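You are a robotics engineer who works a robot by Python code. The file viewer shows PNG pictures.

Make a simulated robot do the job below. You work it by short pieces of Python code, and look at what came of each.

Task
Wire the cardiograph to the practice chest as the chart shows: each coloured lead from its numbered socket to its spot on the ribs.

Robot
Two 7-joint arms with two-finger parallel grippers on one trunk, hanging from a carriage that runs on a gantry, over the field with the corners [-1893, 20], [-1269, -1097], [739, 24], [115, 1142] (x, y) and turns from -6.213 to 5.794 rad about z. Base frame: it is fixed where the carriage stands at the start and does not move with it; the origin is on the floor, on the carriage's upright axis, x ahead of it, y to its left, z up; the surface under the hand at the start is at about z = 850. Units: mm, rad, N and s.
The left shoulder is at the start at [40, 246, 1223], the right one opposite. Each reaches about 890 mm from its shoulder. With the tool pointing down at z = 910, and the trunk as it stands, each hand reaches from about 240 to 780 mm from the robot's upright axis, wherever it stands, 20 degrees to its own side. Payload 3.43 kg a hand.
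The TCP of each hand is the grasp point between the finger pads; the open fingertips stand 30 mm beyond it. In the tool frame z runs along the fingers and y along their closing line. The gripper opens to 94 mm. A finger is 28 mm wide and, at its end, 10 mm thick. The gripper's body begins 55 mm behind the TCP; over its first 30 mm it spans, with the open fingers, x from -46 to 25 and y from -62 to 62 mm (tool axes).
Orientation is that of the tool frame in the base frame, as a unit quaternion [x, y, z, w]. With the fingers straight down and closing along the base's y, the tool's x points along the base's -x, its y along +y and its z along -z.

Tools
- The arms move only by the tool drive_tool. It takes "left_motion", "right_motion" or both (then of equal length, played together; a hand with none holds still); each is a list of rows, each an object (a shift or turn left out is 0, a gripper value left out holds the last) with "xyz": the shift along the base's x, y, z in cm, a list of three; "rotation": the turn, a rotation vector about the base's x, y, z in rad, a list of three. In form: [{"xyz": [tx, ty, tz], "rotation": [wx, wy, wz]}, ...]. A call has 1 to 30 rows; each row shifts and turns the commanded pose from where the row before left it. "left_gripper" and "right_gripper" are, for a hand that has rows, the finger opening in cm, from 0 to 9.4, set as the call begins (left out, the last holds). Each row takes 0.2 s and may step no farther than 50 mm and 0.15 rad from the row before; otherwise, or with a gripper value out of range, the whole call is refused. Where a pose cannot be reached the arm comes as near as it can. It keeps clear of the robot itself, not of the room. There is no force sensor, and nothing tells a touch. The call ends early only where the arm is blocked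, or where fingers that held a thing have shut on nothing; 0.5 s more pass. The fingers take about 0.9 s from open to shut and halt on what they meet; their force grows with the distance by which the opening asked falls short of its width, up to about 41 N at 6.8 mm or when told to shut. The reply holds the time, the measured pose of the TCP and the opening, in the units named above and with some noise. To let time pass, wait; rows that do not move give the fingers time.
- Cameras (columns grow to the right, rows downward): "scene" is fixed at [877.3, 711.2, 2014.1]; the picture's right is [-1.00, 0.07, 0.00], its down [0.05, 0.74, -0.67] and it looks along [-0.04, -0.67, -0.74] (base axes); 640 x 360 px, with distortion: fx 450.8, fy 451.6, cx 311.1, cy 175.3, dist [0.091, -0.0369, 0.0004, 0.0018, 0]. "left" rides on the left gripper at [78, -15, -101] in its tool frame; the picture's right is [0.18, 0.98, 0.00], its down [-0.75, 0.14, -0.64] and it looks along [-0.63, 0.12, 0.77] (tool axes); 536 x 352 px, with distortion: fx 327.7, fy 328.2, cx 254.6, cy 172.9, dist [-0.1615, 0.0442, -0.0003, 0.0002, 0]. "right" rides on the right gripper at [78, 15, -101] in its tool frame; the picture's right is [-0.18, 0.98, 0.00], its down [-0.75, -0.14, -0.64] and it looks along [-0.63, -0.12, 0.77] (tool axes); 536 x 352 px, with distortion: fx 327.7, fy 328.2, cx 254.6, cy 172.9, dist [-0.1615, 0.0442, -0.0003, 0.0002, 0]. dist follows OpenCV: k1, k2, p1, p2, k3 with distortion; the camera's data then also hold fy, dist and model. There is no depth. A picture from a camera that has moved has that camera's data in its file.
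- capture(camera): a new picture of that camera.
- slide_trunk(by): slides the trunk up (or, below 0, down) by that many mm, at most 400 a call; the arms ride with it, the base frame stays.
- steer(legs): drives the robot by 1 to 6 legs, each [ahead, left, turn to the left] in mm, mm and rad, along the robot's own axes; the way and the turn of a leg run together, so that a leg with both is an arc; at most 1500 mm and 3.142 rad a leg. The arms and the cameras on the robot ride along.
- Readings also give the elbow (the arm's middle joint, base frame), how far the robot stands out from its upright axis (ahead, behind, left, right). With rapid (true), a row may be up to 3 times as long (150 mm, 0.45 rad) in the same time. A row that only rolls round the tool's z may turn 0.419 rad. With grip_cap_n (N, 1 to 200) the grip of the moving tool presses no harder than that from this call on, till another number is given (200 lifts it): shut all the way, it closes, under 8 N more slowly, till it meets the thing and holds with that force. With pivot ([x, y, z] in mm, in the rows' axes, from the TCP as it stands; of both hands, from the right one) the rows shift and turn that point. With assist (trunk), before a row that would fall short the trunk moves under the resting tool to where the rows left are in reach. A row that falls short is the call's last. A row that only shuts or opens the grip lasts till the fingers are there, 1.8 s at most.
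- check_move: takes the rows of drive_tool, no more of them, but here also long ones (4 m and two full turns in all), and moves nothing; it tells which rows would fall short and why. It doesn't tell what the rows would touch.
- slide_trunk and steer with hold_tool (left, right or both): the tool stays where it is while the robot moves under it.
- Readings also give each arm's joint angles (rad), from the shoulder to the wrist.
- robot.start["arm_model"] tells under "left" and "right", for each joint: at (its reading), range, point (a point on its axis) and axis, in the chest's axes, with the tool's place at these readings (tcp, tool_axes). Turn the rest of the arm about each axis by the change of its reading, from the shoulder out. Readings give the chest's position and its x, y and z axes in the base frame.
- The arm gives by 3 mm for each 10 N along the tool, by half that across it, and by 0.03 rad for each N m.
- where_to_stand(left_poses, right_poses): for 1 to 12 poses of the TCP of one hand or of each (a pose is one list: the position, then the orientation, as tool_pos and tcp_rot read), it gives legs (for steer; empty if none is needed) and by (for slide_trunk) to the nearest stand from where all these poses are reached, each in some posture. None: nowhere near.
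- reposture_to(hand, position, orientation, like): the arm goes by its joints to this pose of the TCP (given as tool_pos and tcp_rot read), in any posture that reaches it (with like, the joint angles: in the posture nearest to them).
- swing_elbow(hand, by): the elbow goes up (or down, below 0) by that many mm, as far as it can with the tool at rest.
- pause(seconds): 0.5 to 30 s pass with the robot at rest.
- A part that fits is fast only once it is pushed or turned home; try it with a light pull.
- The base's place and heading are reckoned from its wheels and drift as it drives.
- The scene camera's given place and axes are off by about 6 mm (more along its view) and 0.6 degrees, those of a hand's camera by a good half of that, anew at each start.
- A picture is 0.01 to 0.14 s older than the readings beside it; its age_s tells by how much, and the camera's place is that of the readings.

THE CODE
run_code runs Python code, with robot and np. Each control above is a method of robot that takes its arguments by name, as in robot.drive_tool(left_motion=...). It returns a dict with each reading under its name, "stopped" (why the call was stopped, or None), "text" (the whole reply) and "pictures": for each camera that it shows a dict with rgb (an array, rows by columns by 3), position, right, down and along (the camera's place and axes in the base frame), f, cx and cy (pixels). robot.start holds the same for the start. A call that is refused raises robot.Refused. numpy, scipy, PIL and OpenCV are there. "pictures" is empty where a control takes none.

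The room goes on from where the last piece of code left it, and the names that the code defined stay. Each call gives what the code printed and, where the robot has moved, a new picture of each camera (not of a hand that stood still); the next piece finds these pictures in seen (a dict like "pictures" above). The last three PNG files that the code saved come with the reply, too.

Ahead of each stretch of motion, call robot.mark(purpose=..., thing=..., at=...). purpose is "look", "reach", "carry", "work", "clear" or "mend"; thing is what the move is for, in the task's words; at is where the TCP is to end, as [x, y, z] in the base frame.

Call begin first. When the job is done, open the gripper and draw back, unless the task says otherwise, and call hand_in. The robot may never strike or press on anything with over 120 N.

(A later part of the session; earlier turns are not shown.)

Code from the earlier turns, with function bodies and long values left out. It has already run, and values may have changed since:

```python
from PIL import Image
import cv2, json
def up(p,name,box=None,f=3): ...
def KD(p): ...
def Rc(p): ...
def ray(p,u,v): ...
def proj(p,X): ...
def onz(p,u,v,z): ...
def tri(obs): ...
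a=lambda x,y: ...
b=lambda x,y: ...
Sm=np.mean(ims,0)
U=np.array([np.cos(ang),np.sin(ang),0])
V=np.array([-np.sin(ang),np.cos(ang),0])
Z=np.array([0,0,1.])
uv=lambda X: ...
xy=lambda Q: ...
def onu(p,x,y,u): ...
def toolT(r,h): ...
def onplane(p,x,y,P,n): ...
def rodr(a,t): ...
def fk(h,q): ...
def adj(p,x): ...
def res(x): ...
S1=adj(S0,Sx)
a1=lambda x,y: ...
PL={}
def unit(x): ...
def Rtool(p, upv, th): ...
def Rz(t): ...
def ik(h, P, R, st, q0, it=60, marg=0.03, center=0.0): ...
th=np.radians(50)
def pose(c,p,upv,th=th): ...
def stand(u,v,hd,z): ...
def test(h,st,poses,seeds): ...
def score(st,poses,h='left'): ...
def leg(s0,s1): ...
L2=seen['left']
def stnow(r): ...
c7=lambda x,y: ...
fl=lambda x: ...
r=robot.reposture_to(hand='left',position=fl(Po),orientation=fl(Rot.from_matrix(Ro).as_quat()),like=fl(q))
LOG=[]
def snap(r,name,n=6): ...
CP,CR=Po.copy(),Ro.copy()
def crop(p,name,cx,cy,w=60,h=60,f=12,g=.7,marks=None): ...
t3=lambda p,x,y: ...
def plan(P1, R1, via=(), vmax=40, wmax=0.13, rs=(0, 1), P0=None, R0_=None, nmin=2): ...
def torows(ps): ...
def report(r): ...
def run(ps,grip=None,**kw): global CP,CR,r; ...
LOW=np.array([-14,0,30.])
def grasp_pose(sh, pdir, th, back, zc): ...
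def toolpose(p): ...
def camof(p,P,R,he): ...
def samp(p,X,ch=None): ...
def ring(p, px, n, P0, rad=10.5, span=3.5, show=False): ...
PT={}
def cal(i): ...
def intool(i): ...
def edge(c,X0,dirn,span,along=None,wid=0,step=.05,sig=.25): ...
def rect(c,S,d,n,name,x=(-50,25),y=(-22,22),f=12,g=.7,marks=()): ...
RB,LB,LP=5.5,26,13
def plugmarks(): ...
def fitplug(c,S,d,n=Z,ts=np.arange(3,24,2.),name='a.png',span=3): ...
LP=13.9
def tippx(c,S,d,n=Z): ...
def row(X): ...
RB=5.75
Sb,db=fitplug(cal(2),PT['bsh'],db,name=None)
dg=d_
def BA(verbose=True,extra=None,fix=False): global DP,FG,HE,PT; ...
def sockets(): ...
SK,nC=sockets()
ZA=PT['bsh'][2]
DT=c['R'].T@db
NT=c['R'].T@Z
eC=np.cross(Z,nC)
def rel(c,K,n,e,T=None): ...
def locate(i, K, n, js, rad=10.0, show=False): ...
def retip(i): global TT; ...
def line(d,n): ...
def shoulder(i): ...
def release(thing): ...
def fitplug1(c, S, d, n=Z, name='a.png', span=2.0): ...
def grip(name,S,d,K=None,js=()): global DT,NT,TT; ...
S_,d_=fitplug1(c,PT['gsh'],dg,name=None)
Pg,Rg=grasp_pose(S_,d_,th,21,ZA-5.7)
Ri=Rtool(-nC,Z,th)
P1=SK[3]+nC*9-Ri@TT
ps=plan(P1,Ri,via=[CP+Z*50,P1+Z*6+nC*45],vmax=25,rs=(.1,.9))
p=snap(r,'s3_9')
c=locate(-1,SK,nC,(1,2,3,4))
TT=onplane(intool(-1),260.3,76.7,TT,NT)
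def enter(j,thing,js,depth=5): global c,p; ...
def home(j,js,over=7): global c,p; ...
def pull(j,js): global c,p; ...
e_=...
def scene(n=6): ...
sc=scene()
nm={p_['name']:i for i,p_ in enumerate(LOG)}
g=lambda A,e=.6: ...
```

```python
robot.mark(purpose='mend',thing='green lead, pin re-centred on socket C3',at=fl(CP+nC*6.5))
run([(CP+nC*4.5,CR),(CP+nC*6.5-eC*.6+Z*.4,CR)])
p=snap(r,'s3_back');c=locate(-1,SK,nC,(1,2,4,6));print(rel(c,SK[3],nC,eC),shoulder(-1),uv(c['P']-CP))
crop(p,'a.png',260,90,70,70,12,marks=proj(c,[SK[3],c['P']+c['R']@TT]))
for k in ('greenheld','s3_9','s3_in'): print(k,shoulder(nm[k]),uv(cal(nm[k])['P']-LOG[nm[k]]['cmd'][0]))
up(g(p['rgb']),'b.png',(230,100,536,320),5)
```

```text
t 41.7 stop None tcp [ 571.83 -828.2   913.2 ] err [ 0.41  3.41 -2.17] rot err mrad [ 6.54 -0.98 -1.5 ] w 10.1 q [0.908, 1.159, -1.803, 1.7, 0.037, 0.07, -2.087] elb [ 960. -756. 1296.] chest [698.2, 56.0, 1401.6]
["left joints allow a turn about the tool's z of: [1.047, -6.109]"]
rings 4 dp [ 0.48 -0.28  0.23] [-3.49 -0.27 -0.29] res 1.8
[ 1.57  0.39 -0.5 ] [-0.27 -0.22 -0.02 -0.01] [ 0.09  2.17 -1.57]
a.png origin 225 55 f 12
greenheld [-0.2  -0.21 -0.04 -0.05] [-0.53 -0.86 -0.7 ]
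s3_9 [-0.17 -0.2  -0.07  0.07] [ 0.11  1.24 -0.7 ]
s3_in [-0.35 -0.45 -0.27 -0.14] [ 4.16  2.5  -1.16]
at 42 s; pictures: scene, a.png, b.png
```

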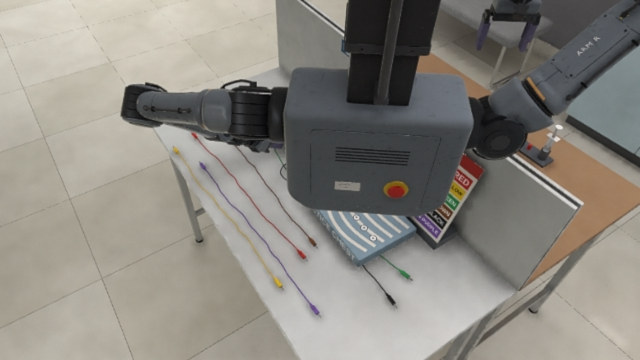

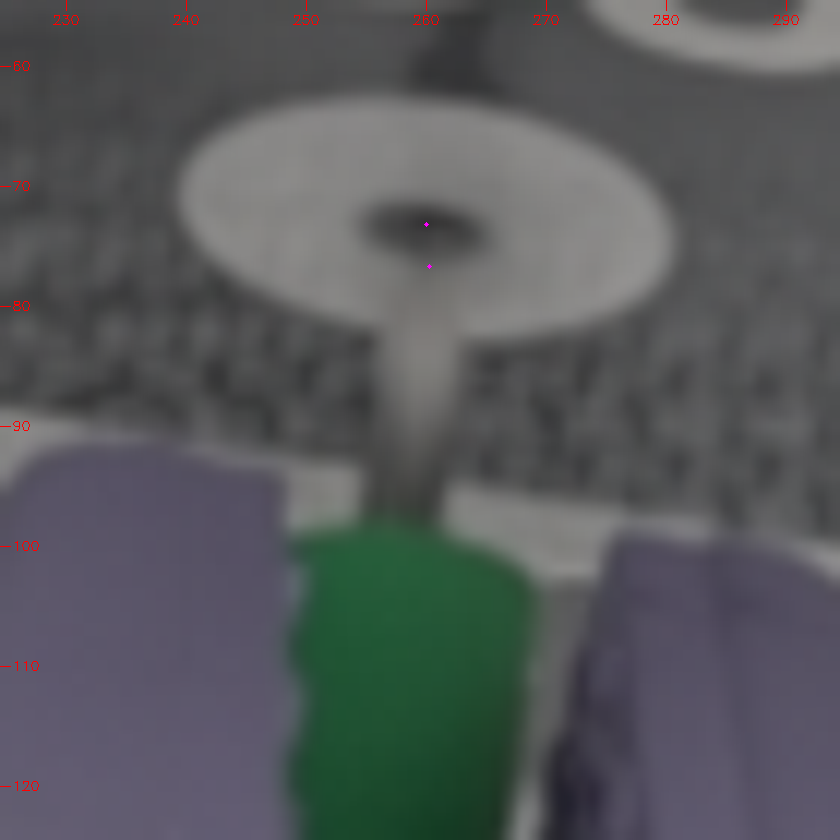

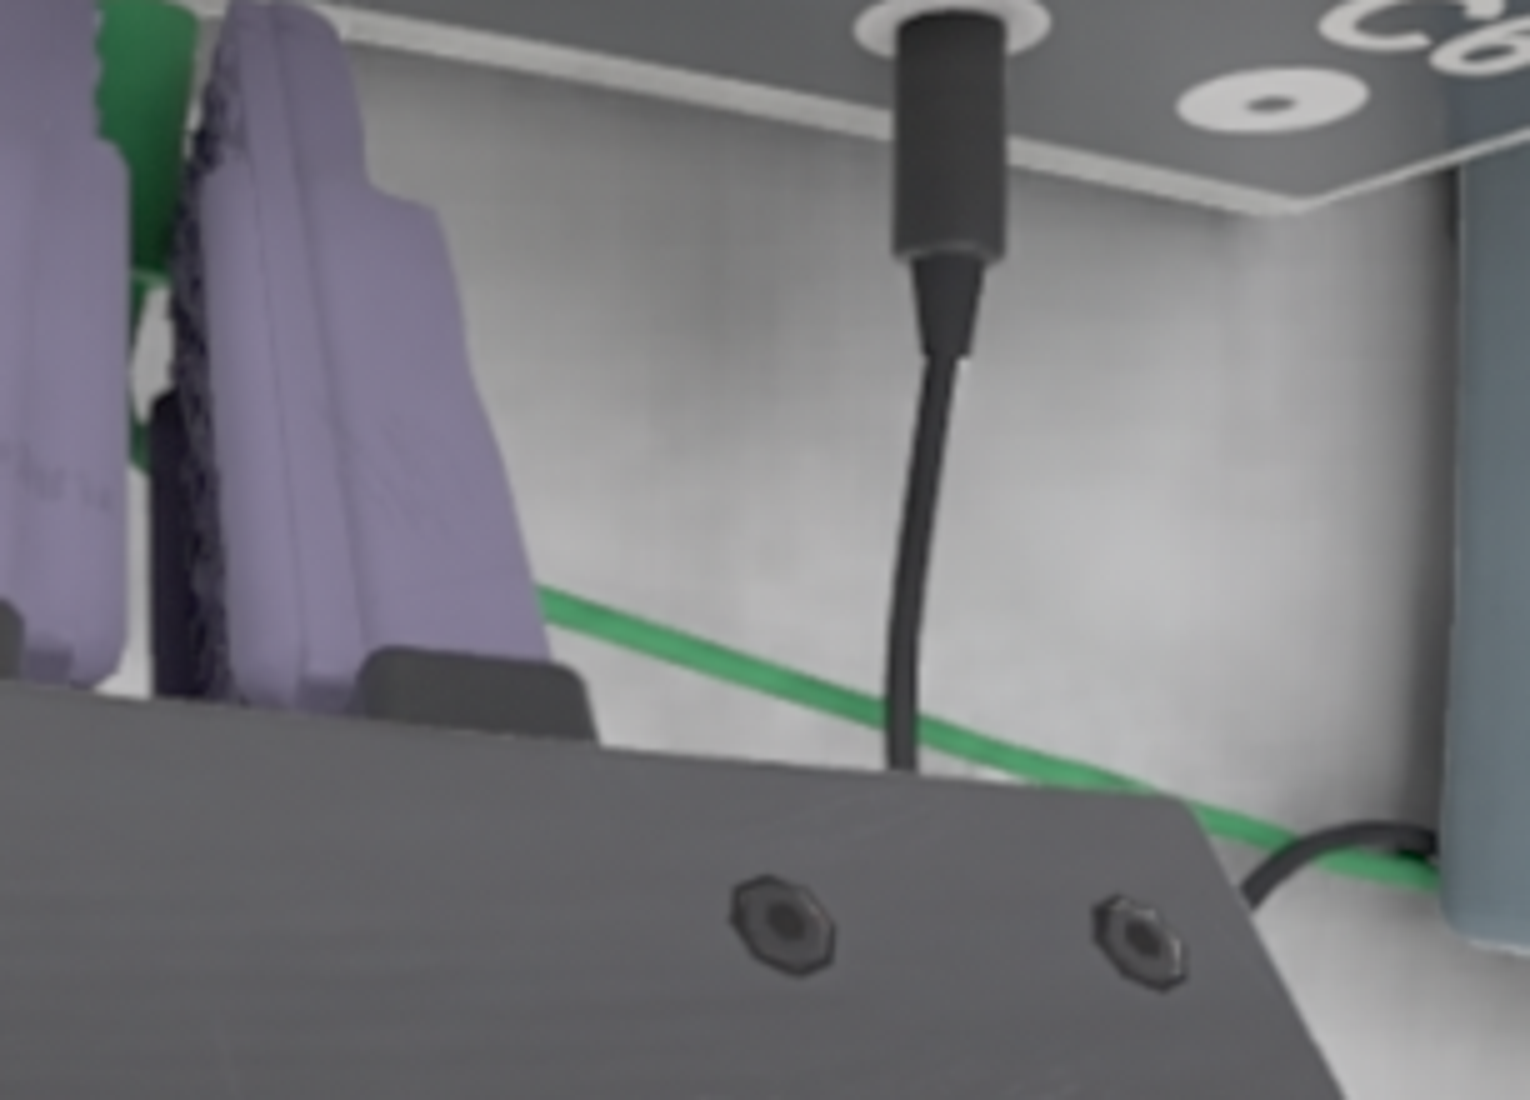

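```python
robot.mark(purpose='work',thing='green lead into cardiograph socket C3',at=fl(SK[3]-nC*LP-CR@TT))
d0=-eC*.9+Z*1.0
run([(CP+d0-nC*.5,CR),(CP+d0-nC*2.5,CR),(CP+d0-nC*4.7,CR),(CP+d0-nC*6.7,CR)])
js=(1,2,4)
p=snap(r,'s3_in2');c=locate(-1,SK,nC,js);e_=rel(c,SK[3],nC,eC);print('entered',e_,'shoulder',shoulder(-1),uv(c['P']-CP))
crop(p,'a.png',260,100,100,90,7,marks=proj(c,[SK[3]]))
if e_[0]<-2.3 and abs(np.median(shoulder(-1)))<.7:
    e_,lag=home(3,js,over=8.5)
```

```text
t 43.0 stop None tcp [ 567.18 -829.15  915.1 ] err [ 2.36  3.87 -1.27] rot err mrad [ 6.21 -1.9   3.55] w 10.3 q [0.913, 1.152, -1.798, 1.7, 0.028, 0.058, -2.08] elb [ 963. -759. 1293.] chest [698.4, 56.2, 1401.6]
["left joints allow a turn about the tool's z of: [1.047, -6.109]"]
rings 3 dp [0.4  0.08 0.44] [-3.04 -0.15 -0.73] res 1.7
entered [-3.15  0.19  0.5 ] shoulder [-0.21 -0.1   0.1  -0.1 ] [ 1.96  3.19 -1.48]
a.png origin 210 55 f 7
t 44.7 stop None tcp [ 555.83 -830.6   914.2 ] err [ 7.81  3.73 -2.17] rot err mrad [  9.86 -14.57   2.51] w 10.3 q [0.922, 1.124, -1.789, 1.688, 0.003, 0.042, -2.068] elb [ 952. -762. 1293.] chest [699.1, 57.0, 1401.1]
["left joints allow a turn about the tool's z of: [1.047, -6.109]"]
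rings 3 dp [ 0.61  0.08 -0.03] [-3.79 -0.43 -2.38] res 1.8
home [-12.92   0.39  -0.93] lag 9.011457898179145 shoulder [-1.31 -0.06  0.01  0.08]
b.png origin 210 55 f 6
at 45 s; pictures: scene, left, a.png, b.png
```

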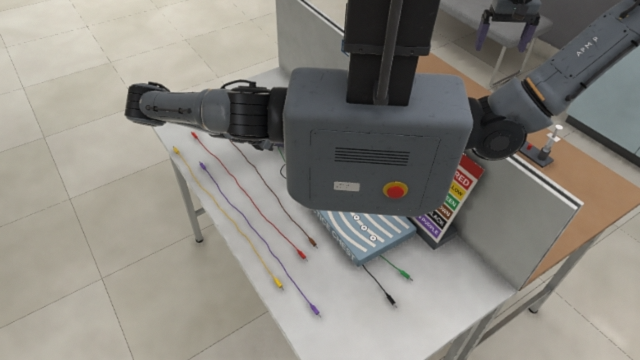

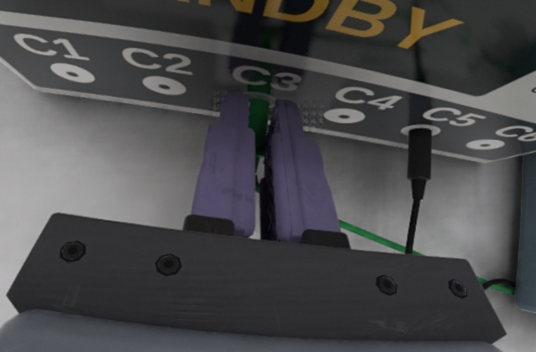

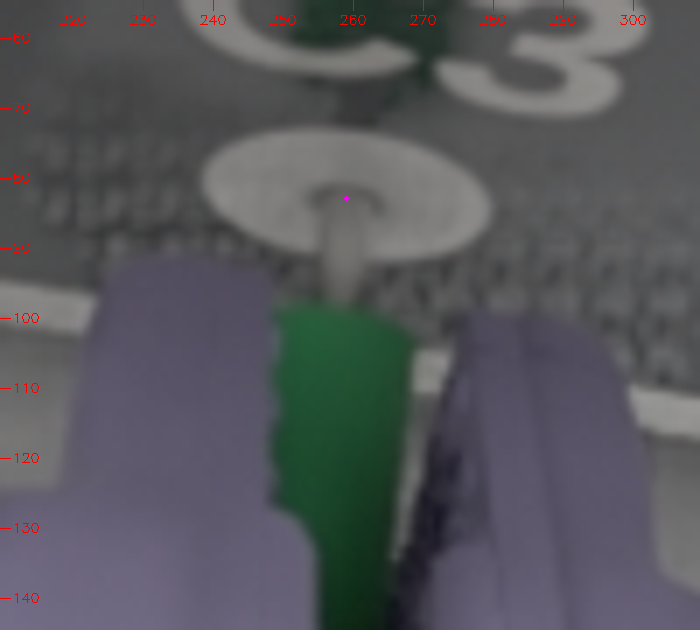

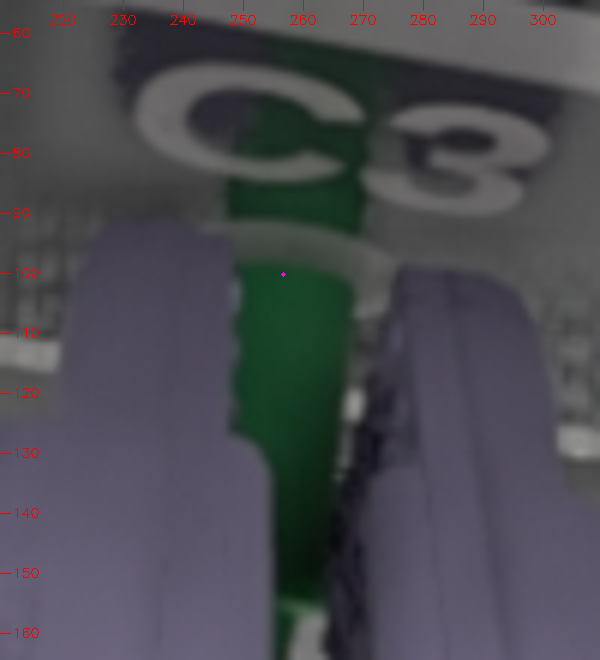

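```python
nm={p_['name']:i for i,p_ in enumerate(LOG)}
def top(c,u,v,z,f=8,gm=.6):
    us=np.arange(u[0],u[1],1/f);vs=np.arange(v[0],v[1],1/f)
    X=us[:,None,None]*U+vs[None,:,None]*V+Z*z;px=proj(c,X.reshape(-1,3)).reshape(len(us),len(vs),2).astype(np.float32)
    A=cv2.remap(g(c['rgb'],gm).astype(np.uint8),px[...,0],px[...,1],cv2.INTER_CUBIC)
    stp=10 if f>=5 else 50
    for x in np.arange(np.ceil(v[0]/stp)*stp,v[1],stp): X_=int((x-v[0])*f);cv2.line(A,(X_,0),(X_,8),(255,0,0));cv2.putText(A,'%d'%x,(X_-18,22),0,.42,(255,0,0))
    for y in np.arange(np.ceil(u[0]/stp)*stp,u[1],stp): Y_=int((y-u[0])*f);cv2.line(A,(0,Y_),(8,Y_),(255,0,0));cv2.putText(A,'%d'%y,(10,Y_+4),0,.42,(255,0,0))
    return A
ks=['s5_30','s5_3','s5_pull','s3_9','s3_back','s3_home']
T=[top(cal(nm[k]),(560,620),(-665,-600),857) for k in ks]
Image.fromarray(np.vstack([np.hstack(T[:3]),np.hstack(T[3:])])).save('a.png')
for k in ks:
    c=cal(nm[k]);print(k,uv(c['position']),[round(-627+edge(c,xy([u,-627,857]),V,5,U,3,sig=.5)[0],2) for u in(530,550,570,580)])
sc=scene()
up(np.concatenate([Sm[220:330,330:440],sc['rgb'][220:330,330:440]],1),'b.png',None,7)
```

```text
s5_30 [ 620.75 -754.27 1037.12] [np.float64(-631.44), np.float64(-631.55), np.float64(-631.58), np.float64(-631.61)]
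s5_3 [ 593.59 -754.95 1035.96] [np.float64(-631.3), np.float64(-631.51), np.float64(-631.58), np.float64(-631.6)]
s5_pull [ 576.2  -756.58 1036.97] [np.float64(-631.41), np.float64(-631.46), np.float64(-631.63), np.float64(-627.18)]
s3_9 [ 606.76 -842.47 1036.34] [np.float64(-631.63), np.float64(-631.76), np.float64(-631.51), np.float64(-631.59)]
s3_back [ 599.18 -843.51 1036.6 ] [np.float64(-631.66), np.float64(-631.84), np.float64(-631.54), np.float64(-631.67)]
s3_home [ 582.89 -844.87 1037.09] [np.float64(-629.15), np.float64(-628.62), np.float64(-631.62), np.float64(-631.53)]
at 45 s; pictures: a.png, b.png
```

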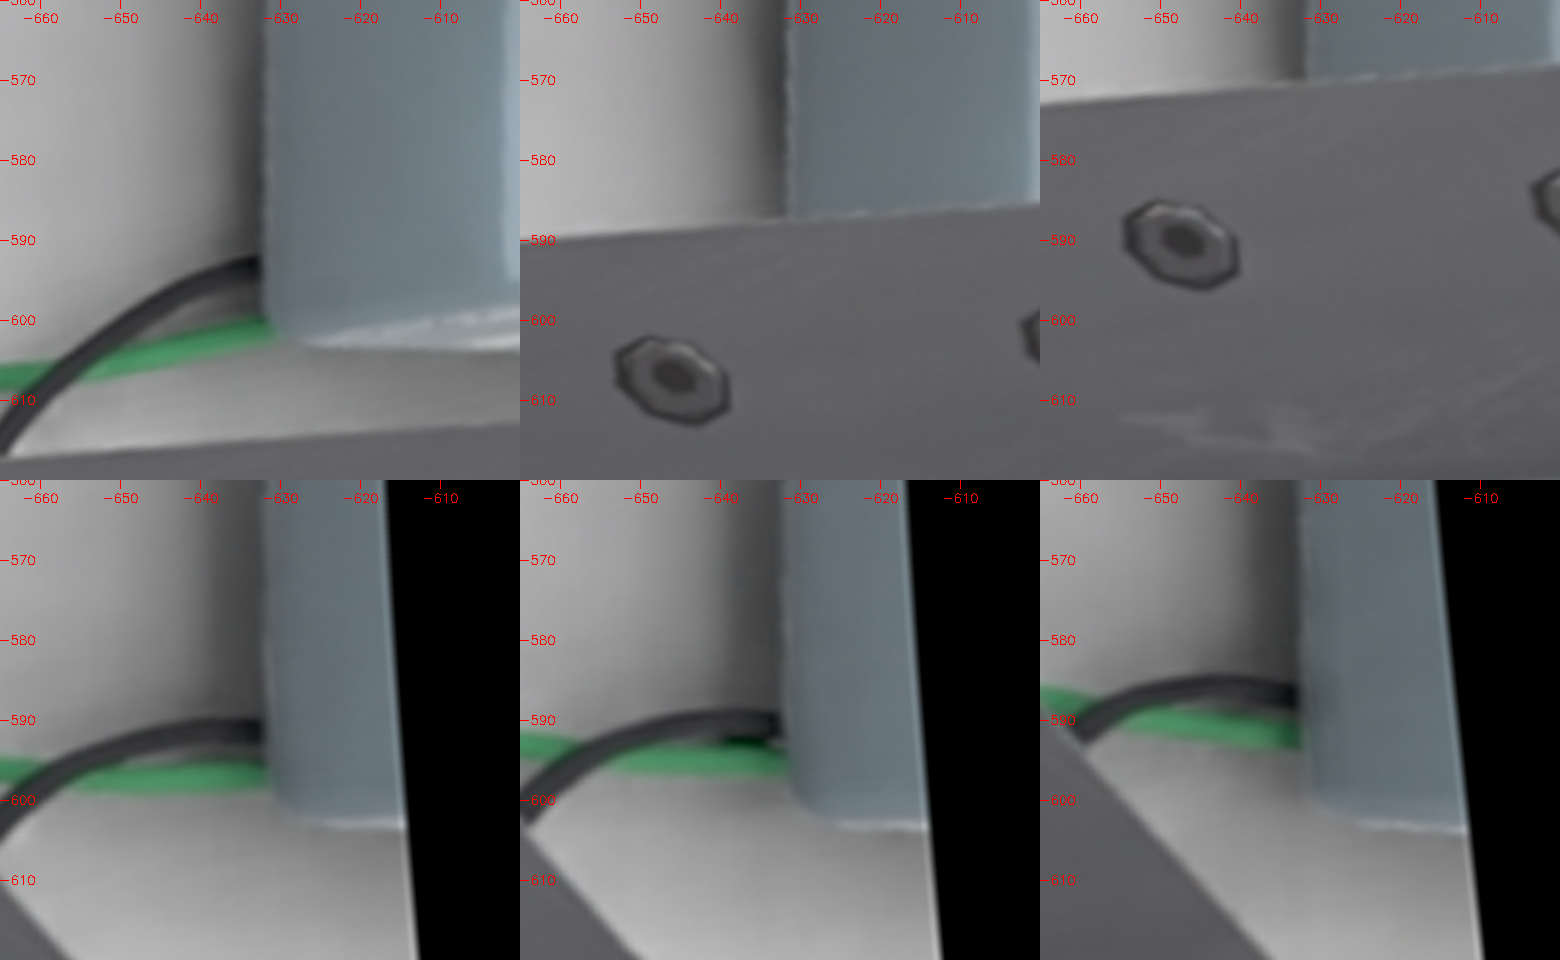

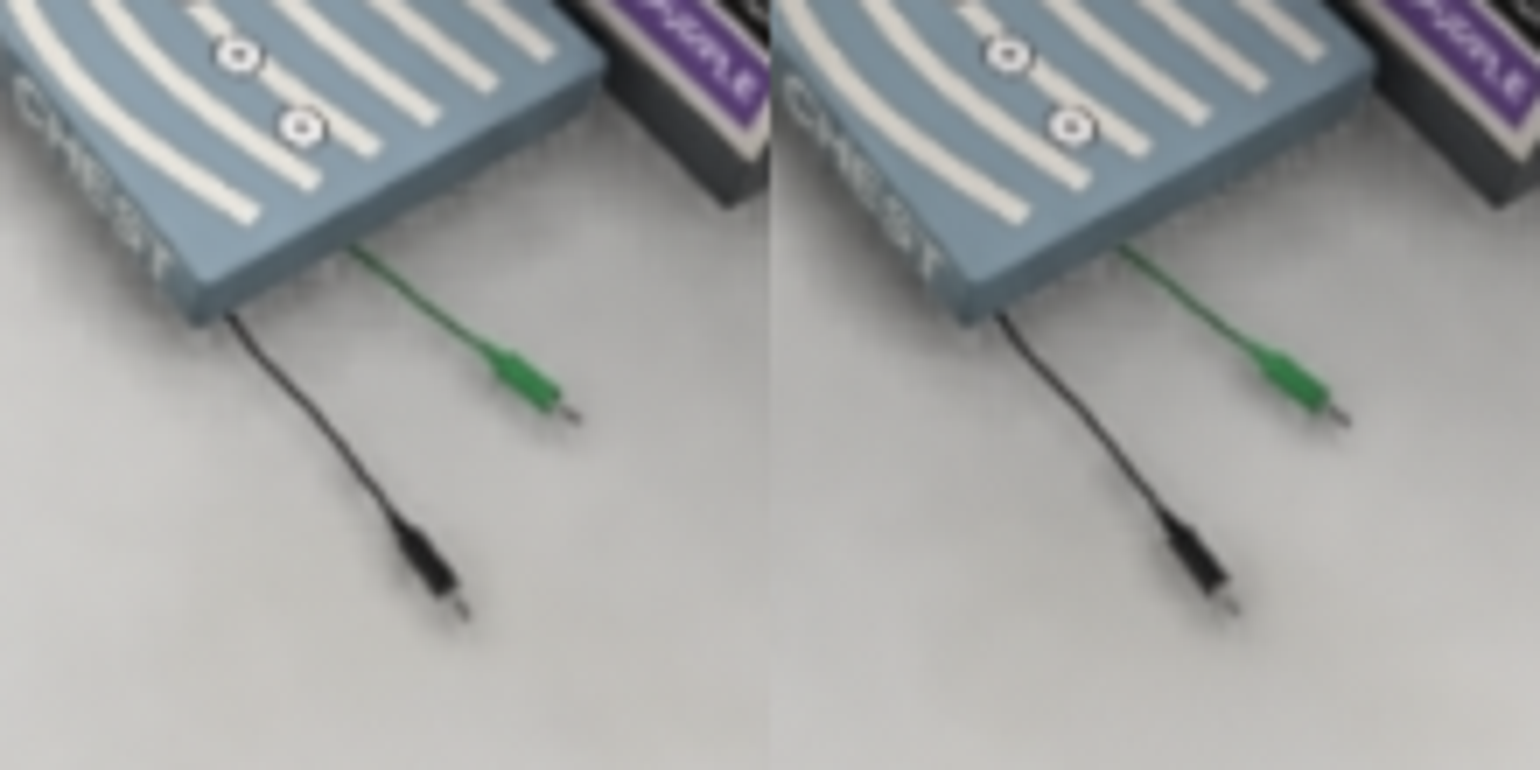

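```python
run([(CP-nC*3+Z*.6,CR)])
p=snap(r,'s3_home2');c=locate(-1,SK,nC,js);e_=rel(c,SK[3],nC,eC);print('home',e_,'shoulder',shoulder(-1),uv(c['P']-CP))
crop(p,'a.png',260,110,100,110,6,marks=proj(c,[SK[3]]))
```

```text
t 45.1 stop None tcp [ 555.2  -830.71  914.3 ] err [10.17  3.86 -2.67] rot err mrad [ 11.5 -19.5   3.4] w 10.3 q [0.925, 1.121, -1.787, 1.688, -0.003, 0.037, -2.065] elb [ 951. -761. 1290.] chest [699.5, 57.2, 1401.1]
["left joints allow a turn about the tool's z of: [1.047, -6.109]"]
rings 3 dp [0.36 0.04 0.75] [-4.06 -0.17 -1.03] res 2.2
home [-13.85   0.35  -0.95] shoulder [-0.06 -0.12 -0.03  0.07] [10.69  4.   -2.76]
a.png origin 210 55 f 6
at 45 s; pictures: scene, a.png
```

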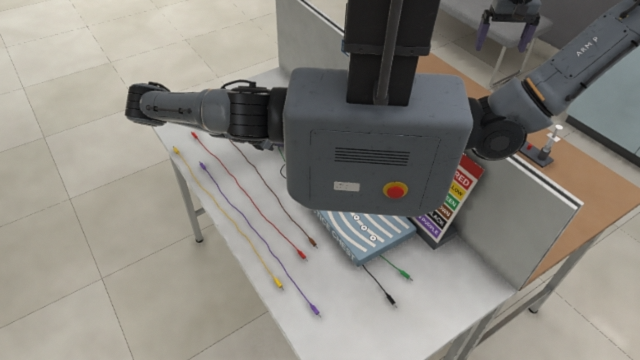

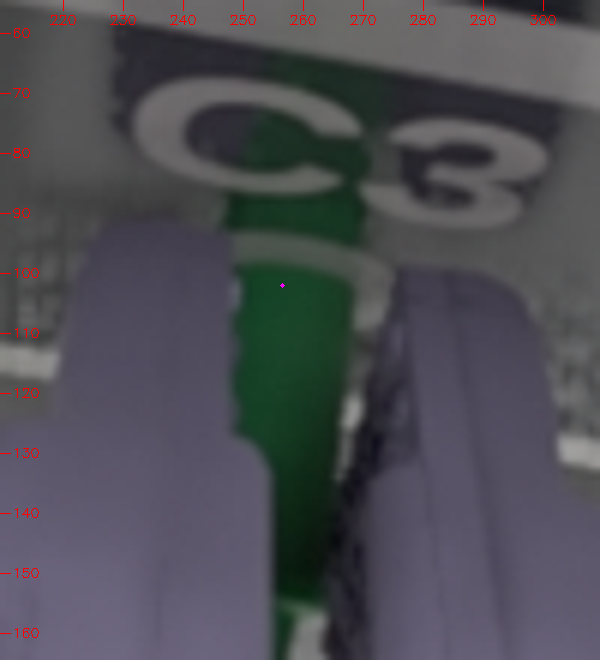

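```python
def pull(j,js):
    global c,p
    lag=(cal(-1)['P']-CP)@nC
    run(line(nC*(lag+1.6),3))
    p=snap(r,'s%d_pull'%j);c=locate(-1,SK,nC,js);e_=rel(c,SK[j],nC,eC);print('pulled',e_,'lag',(c['P']-CP)@nC,'shoulder',shoulder(-1))
    crop(p,'c.png',260,110,100,110,6,marks=proj(c,[SK[j]]));return e_
e_=pull(3,js)
if e_[0]<-13.4:
    release('green lead in socket C3')
    p=snap(r,'s3_rel');c=locate(-1,SK,nC,js);print(uv(c['P']-CP));up(g(p['rgb'],.7),'a.png',(150,40,536,320),4)
```

```text
t 45.8 stop None tcp [ 555.52 -830.54  914.4 ] err [-2.03  3.04 -2.57] rot err mrad [ 8.8  -7.04  1.9 ] w 10.4 q [0.915, 1.129, -1.787, 1.689, 0.012, 0.045, -2.072] elb [ 952. -763. 1290.] chest [697.5, 56.0, 1399.8]
["left joints allow a turn about the tool's z of: [1.047, -6.109]"]
rings 3 dp [0.88 0.2  0.03] [-3.23 -0.43 -0.62] res 1.9
pulled [-13.83   0.4   -0.55] lag -1.31835413077099 shoulder [-0.1  -0.1  -0.09  0.01]
c.png origin 210 55 f 6
t 46.6 stop None tcp [ 557.5  -834.17  915.6 ] err [-0.05 -0.58 -1.37] rot err mrad [3.18 0.62 0.65] w 23.5 q [0.915, 1.134, -1.785, 1.689, 0.019, 0.049, -2.077] elb [ 956. -762. 1292.] chest [698.0, 55.6, 1399.9]
["left joints allow a turn about the tool's z of: [1.047, -6.109]"]
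rings 3 dp [-0.17 -1.03  1.53] [-3.72  0.25  0.38] res 2.0
[-0.39 -0.94  0.51]
at 47 s; pictures: scene, left, c.png, a.png
```

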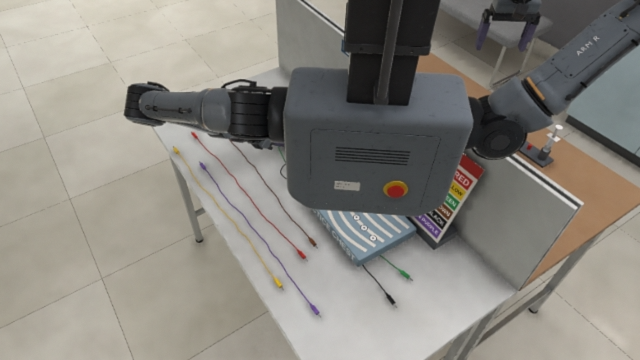

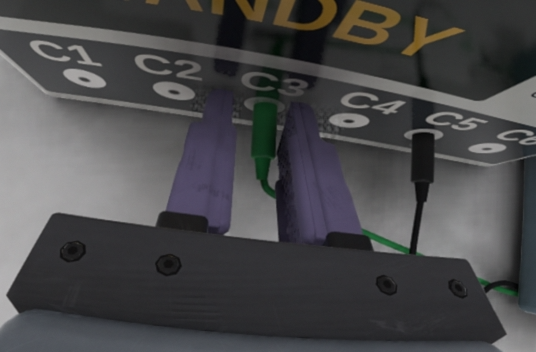

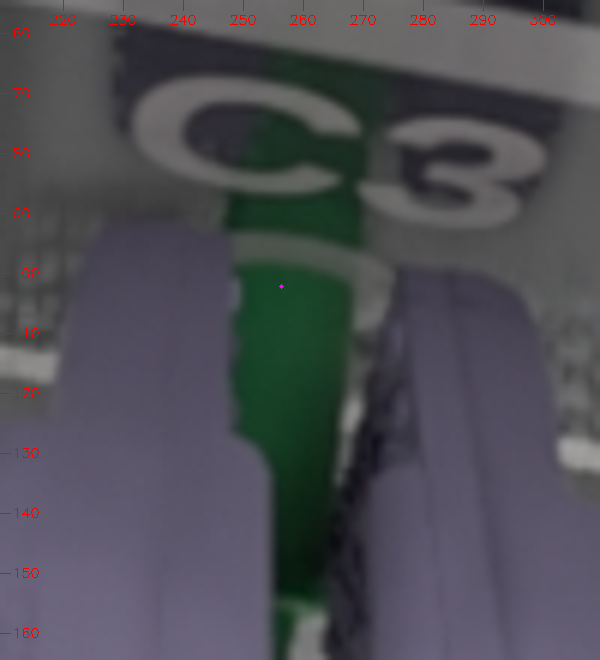

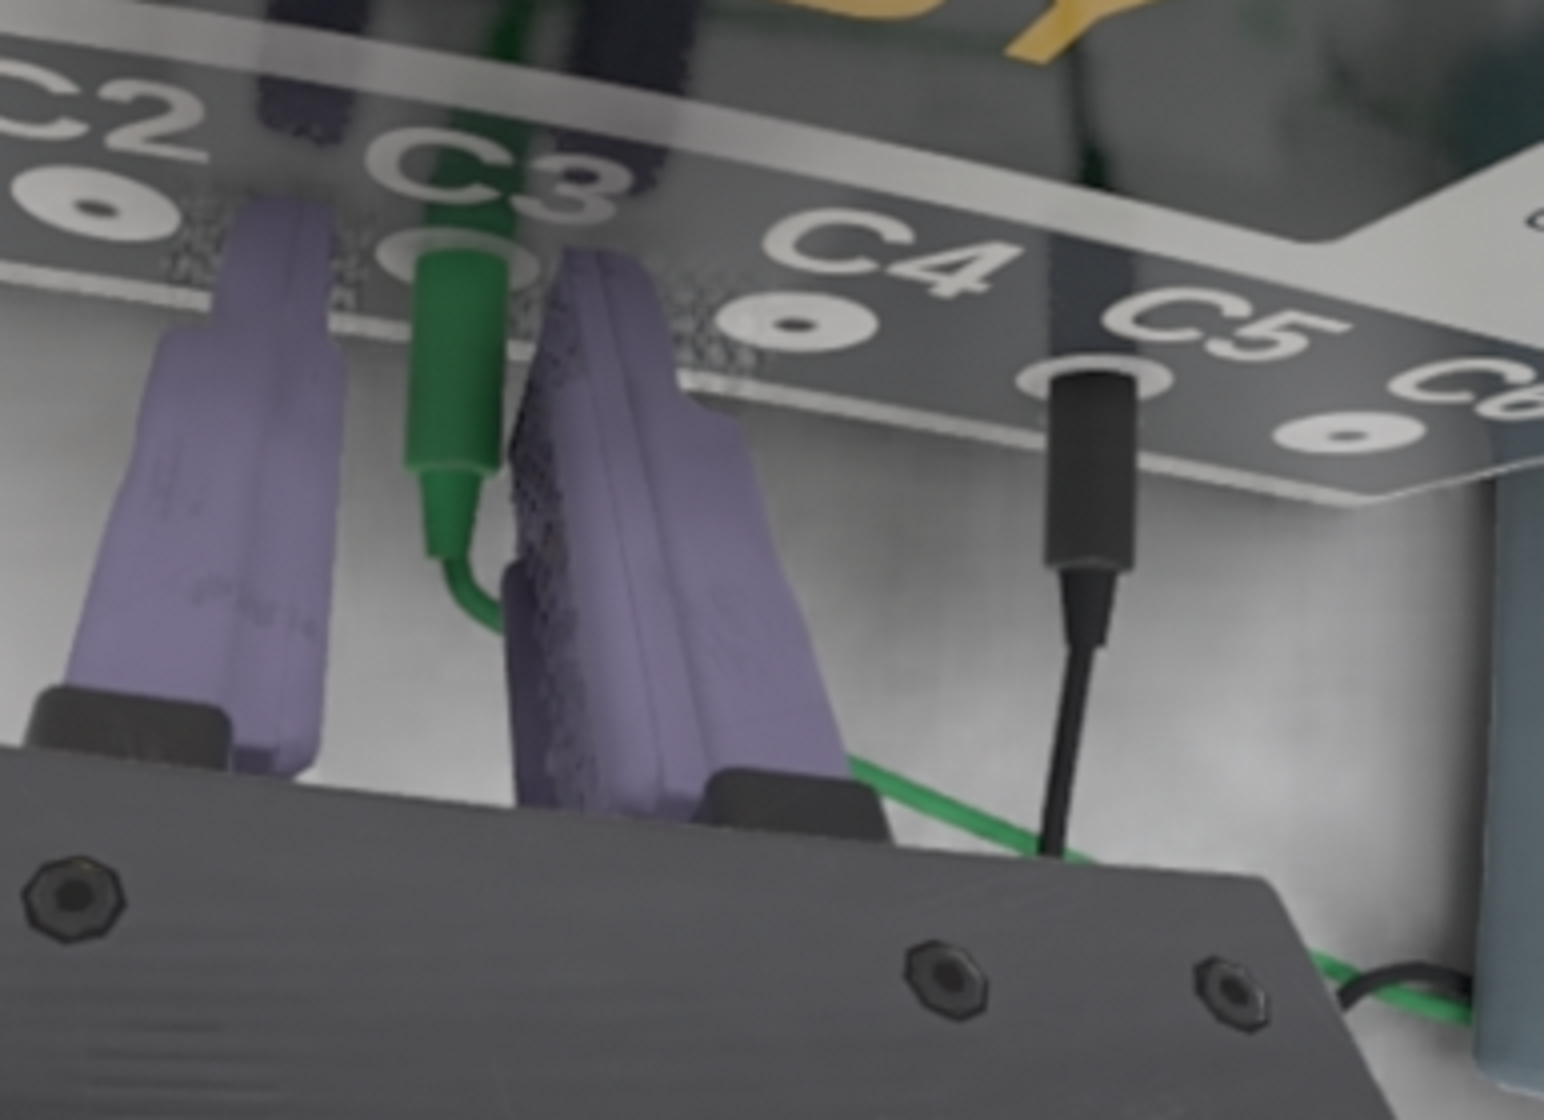

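```python
GD={}
for k,(tp,tl) in {'yellowL':((134,425),(156,457)),'redL':((207,366),(228,394)),'brownL':((295,316),(315,342)),'purpleL':((238,486),(262,519))}.items():
    GD[k]=unit(onz(*a1(*tp),856)-onz(*a1(*tl),856));print(k,uv(GD[k]))
print(uv(onz(L2,464,73,856)),uv(onz(L2,505,46,856)))
def goto_look(k,thing,h=55,dirn=None,via0=None):
    global p
    d=GD[k] if dirn is None else dirn
    Pg,Rg=grasp_pose(xy(PL[k])+d*13,d,th,21,ZA-5.5)
    robot.mark(purpose='reach',thing=thing,at=fl(Pg))
    P1=Pg+Z*h-Rg[:,1]*4
    ps=plan(P1,Rg,via=[CP+Z*70+nC*15,P1+Z*35],vmax=34,rs=(.15,1))
    t=robot.check_move(left_motion=torows(ps))['text'];assert 'every row is in reach' in t,t
    run(ps,28)
    p=snap(r,k+'_look');up(p,'a.png',None,2)
goto_look('brownL','brown lead, cardiograph-end plug')
```

```text
yellowL [ 0.01 -1.    0.  ]
redL [ 0.01 -1.    0.  ]
brownL [-0.01 -1.    0.  ]
purpleL [ 0.02 -1.    0.  ]
[  679.51 -1100.14   856.  ] [  778.81 -1074.74   856.  ]
t 50.0 stop None tcp [  681.42 -1079.95   935.1 ] err [-0.19 -0.59 -1.43] rot err mrad [1.83 1.13 1.4 ] w 27.4 q [0.902, 1.021, -1.518, 1.349, -0.23, -0.813, -1.051] elb [ 918. -775. 1275.] chest [699.2, 56.2, 1399.7]
["left joints allow a turn about the tool's z of: [2.618, -6.283]"]
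at 50 s; pictures: scene, left, a.png
```

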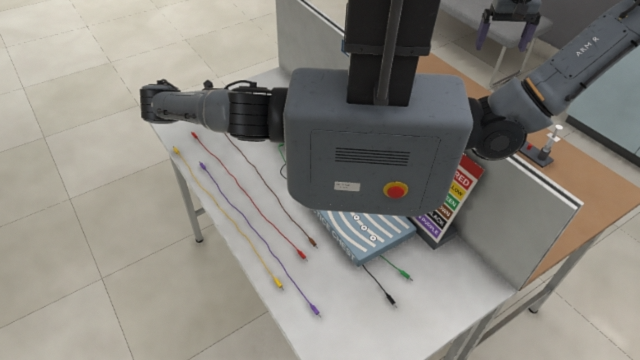

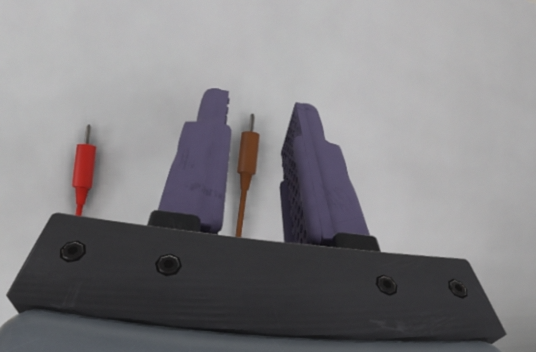

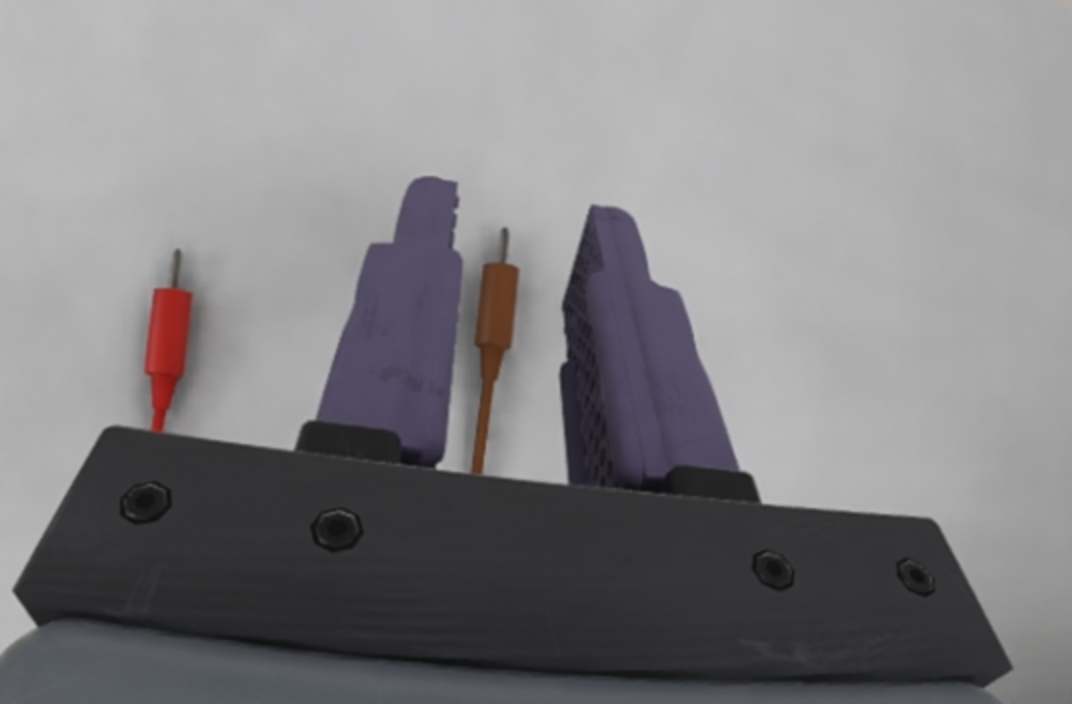

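```python
def fit2(c,tip,tail,f=2,name=None,two=True):
    A=onz(c,(tip[0]+.5)/f-.5,(tip[1]+.5)/f-.5,ZA);Bq=onz(c,(tail[0]+.5)/f-.5,(tail[1]+.5)/f-.5,ZA);d=unit(A-Bq)
    return (fitplug if two else fitplug1)(c,A-d*LP,d,name=name,span=2.2)
def size(c,S,d):
    e=np.cross(d,Z);T=onplane(c,*tippx(c,S,d),S,Z)
    Rr=S-d*LB;v=unit(c['position']-Rr);nn=unit(v-d*(v@d));ee=np.cross(d,nn)
    rear=np.mean([edge(c,Rr+ee*y+nn*np.sqrt(RB**2-y*y)*(1 if v@d>0 else -1),d,1.5)[0] for y in(-4.9,4.9)])
    return round((T-Rr)@d-rear,2)
c=cal(-1)
Sbr,dbr=fit2(c,(505,228),(490,380));Sr,dr=fit2(c,(178,249),(160,407))
print('size',size(c,Sbr,dbr),[size(cal(i),*fitplug(cal(i),PT['bsh'],db,name=None)) for i in(1,2,3)])
Pg,Rg=grasp_pose(Sbr,dbr,th,21,ZA-5.5)
run(plan(Pg,Rg,via=[Pg+Z*25],vmax=18))
p=snap(r,'brown0');c=cal(-1);S_,d_=fitplug(c,Sbr,dbr,name=None);print('size',size(c,S_,d_),uv(c['P']-CP))
p=grip('brownheld',S_,d_);crop(p,'a.png',258,125,100,130,6)
```

```text
S [  677.17 -1114.17   857.02] d [0.011, -1.0, 0.0] width 11.63 n 11 sh [-0.03  0.03  0.03 -0.05] tip 13.79
S [  777.37 -1091.93   857.02] d [0.082, -0.997, 0.0] width 12.28 n 11 sh [-0.05 -0.07  0.08  0.05] tip 13.97
S [ 585.15 -839.48  857.02] d [-0.033, -0.999, 0.0] width 11.55 n 11 sh [ 0.   -0.    0.01 -0.05] tip 14.04
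S [ 585.24 -839.48  857.02] d [-0.031, -1.0, 0.0] width 11.56 n 11 sh [ 0.08 -0.01  0.01 -0.02] tip 13.98
S [ 585.28 -839.5   857.02] d [-0.028, -1.0, 0.0] width 11.53 n 11 sh [ 0.04  0.11 -0.07 -0.04] tip 14.05
size 39.31 [np.float64(39.38), np.float64(39.49), np.float64(39.43)]
t 51.5 stop None tcp [  676.38 -1079.54   881.5 ] err [-0.42 -0.35 -0.03] rot err mrad [ 3.35  1.63 -0.49] w 27.4 q [0.848, 0.897, -1.555, 1.159, -0.134, -0.763, -1.061] elb [ 886. -765. 1243.] chest [699.4, 56.2, 1399.7]
["left joints allow a turn about the tool's z of: [2.793, -6.283]"]
S [  677.24 -1115.03   857.02] d [0.018, -1.0, 0.0] width 11.48 n 11 sh [ 0.   -0.01  0.03 -0.  ] tip 13.97
size 39.38 [-0.84 -1.03  0.24]
t 52.4 stop None tcp [  676.59 -1079.77   881.4 ] err [-0.2  -0.59 -0.13] rot err mrad [ 3.35  1.63 -0.49] w 10.4 q [0.848, 0.897, -1.555, 1.159, -0.134, -0.761, -1.061] elb [ 886. -765. 1243.] chest [699.3, 56.2, 1399.7]
["left joints allow a turn about the tool's z of: [2.793, -6.283]"]
tip px [260.8   77.35] TT [12.36  0.2  52.88] ahead of / above low corner 34.48 5.39
a.png origin 208 60 f 6
at 52 s; pictures: scene, left, a.png
```

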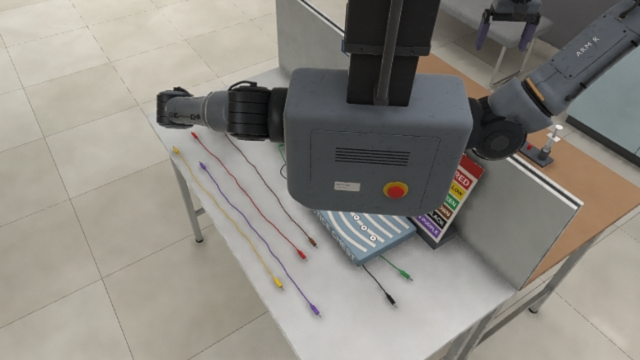

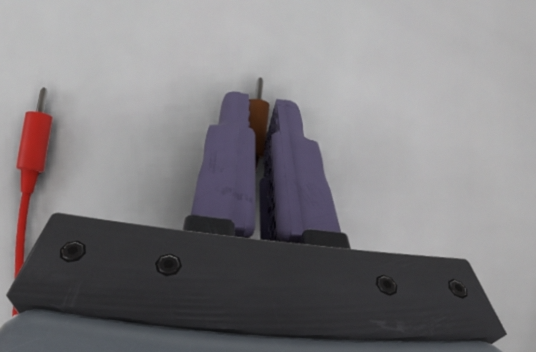

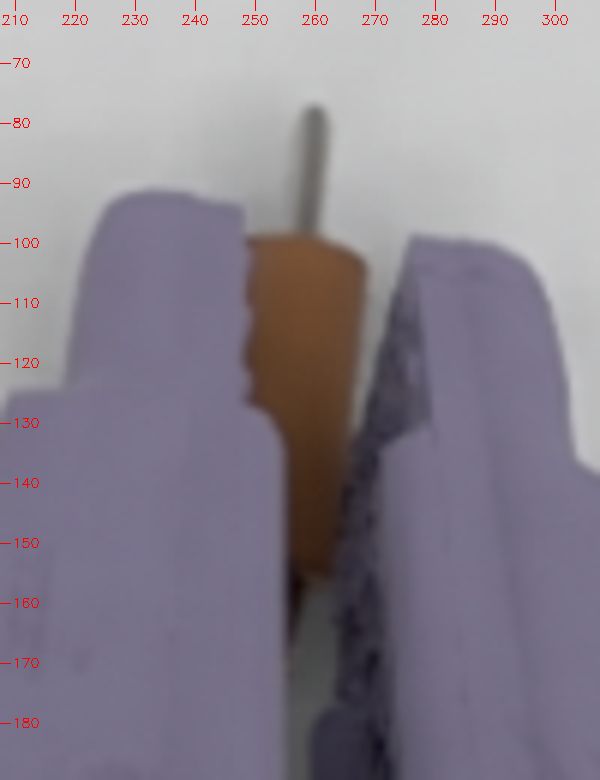

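```python
def carry(j,thing,js,via2=None,lift=70,out=9):
    global c,p,TT
    Ri=Rtool(-nC,Z,th)
    robot.mark(purpose='carry',thing=thing,at=fl(SK[j]-nC*LP-Ri@TT))
    P1=SK[j]+nC*out-Ri@TT+Z*.4
    ps=plan(P1,Ri,via=[CP+Z*lift,P1+(Z*25+nC*45 if via2 is None else via2)],vmax=32,rs=(.08,.85))
    t=robot.check_move(left_motion=torows(ps))['text'];assert 'every row is in reach' in t,t
    run(ps)
    p=snap(r,'s%d_pre'%j);c=locate(-1,SK,nC,js);T_=retip(-1)
    if np.linalg.norm(T_-TT)<1: TT=T_
    print(rel(c,SK[j],nC,eC),shoulder(-1),uv(c['P']-CP))
    crop(p,'a.png',260,80,100,90,8,marks=proj(c,[SK[j],c['P']+c['R']@TT]))
carry(4,'brown lead to cardiograph socket C4',(1,2,4,6),via2=Z*55+nC*35)
```

```text
t 56.1 stop None tcp [ 575.67 -786.24  914.5 ] err [-0.06 -0.82 -1.05] rot err mrad [ 0.89 -5.31  3.4 ] w 10.4 q [0.927, 1.185, -1.902, 1.826, 0.117, -0.037, -2.114] elb [ 972. -753. 1299.] chest [698.7, 54.9, 1400.6]
["left joints allow a turn about the tool's z of: [0.873, -5.236]"]
rings 3 dp [-0.04  0.05  0.51] [-1.51  0.15 -1.76] res 0.3
tip px [260.17  76.73] shift along, side 0.27 -0.35
[ 8.32 -1.24 -0.42] [-0.25 -0.39 -0.24 -0.23] [-0.45 -0.83 -0.6 ]
a.png origin 210 35 f 8
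at 57 s; pictures: scene, left, a.png
```

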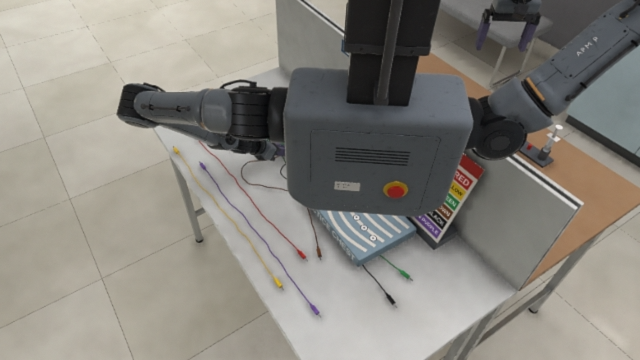

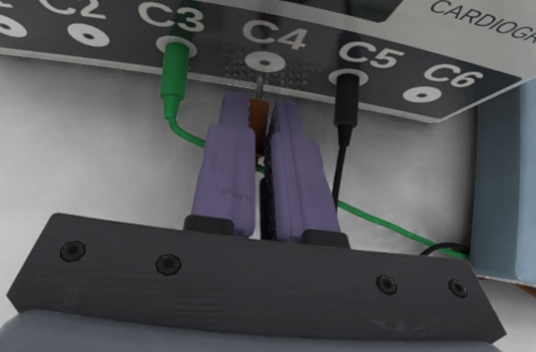

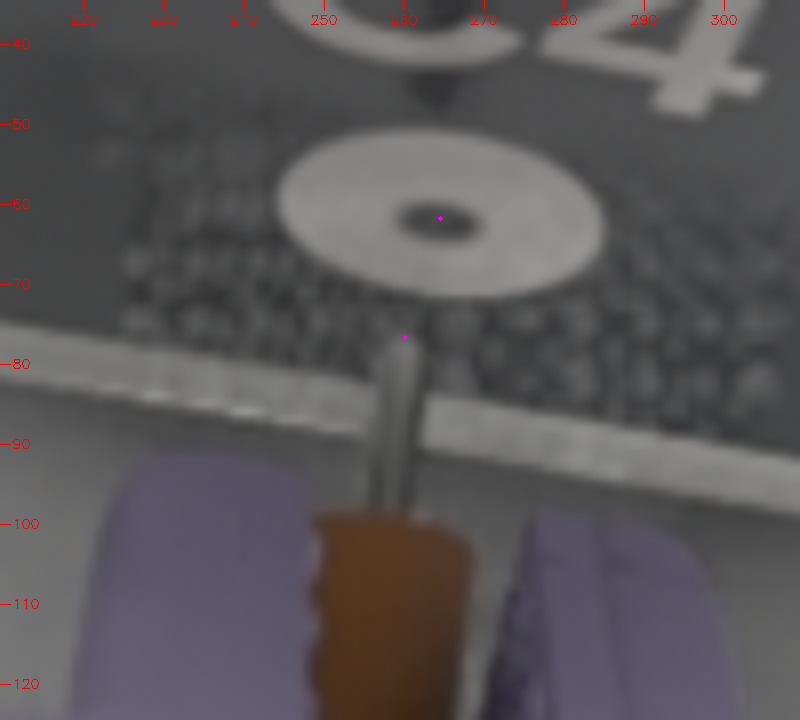

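```python
def enter(j,thing,js,depth=5):
    global c,p
    e_=rel(cal(-1),SK[j],nC,eC);print('before',e_)
    robot.mark(purpose='work',thing=thing,at=fl(SK[j]-nC*LP-CR@TT))
    d0=-(e_[1]+.1)*eC-(e_[2]-.35)*Z;L=e_[0]+depth
    run([(CP+d0-nC*L*f,CR) for f in (.3,.58,.8,1)])
    p=snap(r,'s%d_in'%j);c=locate(-1,SK,nC,js);e_=rel(c,SK[j],nC,eC);print('entered',e_,'shoulder',shoulder(-1),uv(c['P']-CP))
    crop(p,'a.png',260,100,100,90,7,marks=proj(c,[SK[j]]));return e_
js=(1,2,6)
e_=enter(4,'brown lead into cardiograph socket C4',js)
if e_[0]<-2.3 and abs(np.median(shoulder(-1)))<.8:
    e_,lag=home(4,js,over=9.5)
```

```text
before [ 8.32 -1.24 -0.42]
t 58.0 stop None tcp [ 563.79 -786.6   915.2 ] err [ 1.43 -1.28 -1.11] rot err mrad [-0.45 -6.87  6.19] w 10.3 q [0.934, 1.159, -1.892, 1.822, 0.103, -0.061, -2.1] elb [ 960. -760. 1298.] chest [698.9, 54.9, 1400.6]
["left joints allow a turn about the tool's z of: [0.873, -5.236]"]
rings 2 dp [1.28 0.38 0.4 ] [-0.93 -0.21 -2.78] res 0.5
entered [-2.67 -0.26  0.64] shoulder [-0.29 -0.44 -0.2  -0.01] [ 1.8  -0.68 -0.17]
a.png origin 210 55 f 7
t 59.0 stop None tcp [ 551.94 -787.31  914.9 ] err [ 8.31 -0.53 -1.41] rot err mrad [ -1.46 -12.09   1.35] w 10.3 q [0.942, 1.129, -1.881, 1.806, 0.08, -0.072, -2.087] elb [ 953. -762. 1292.] chest [699.5, 56.5, 1399.6]
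["left joints allow a turn about the tool's z of: [1.047, -5.236]"]
rings 2 dp [0.51 0.14 0.13] [-1.13 -0.16 -3.18] res 0.4
home [-14.1   -0.51  -0.25] lag 8.958761601156901 shoulder [-0.25 -0.34 -0.18 -0.16]
b.png origin 210 55 f 6
at 59 s; pictures: scene, left, a.png, b.png
```

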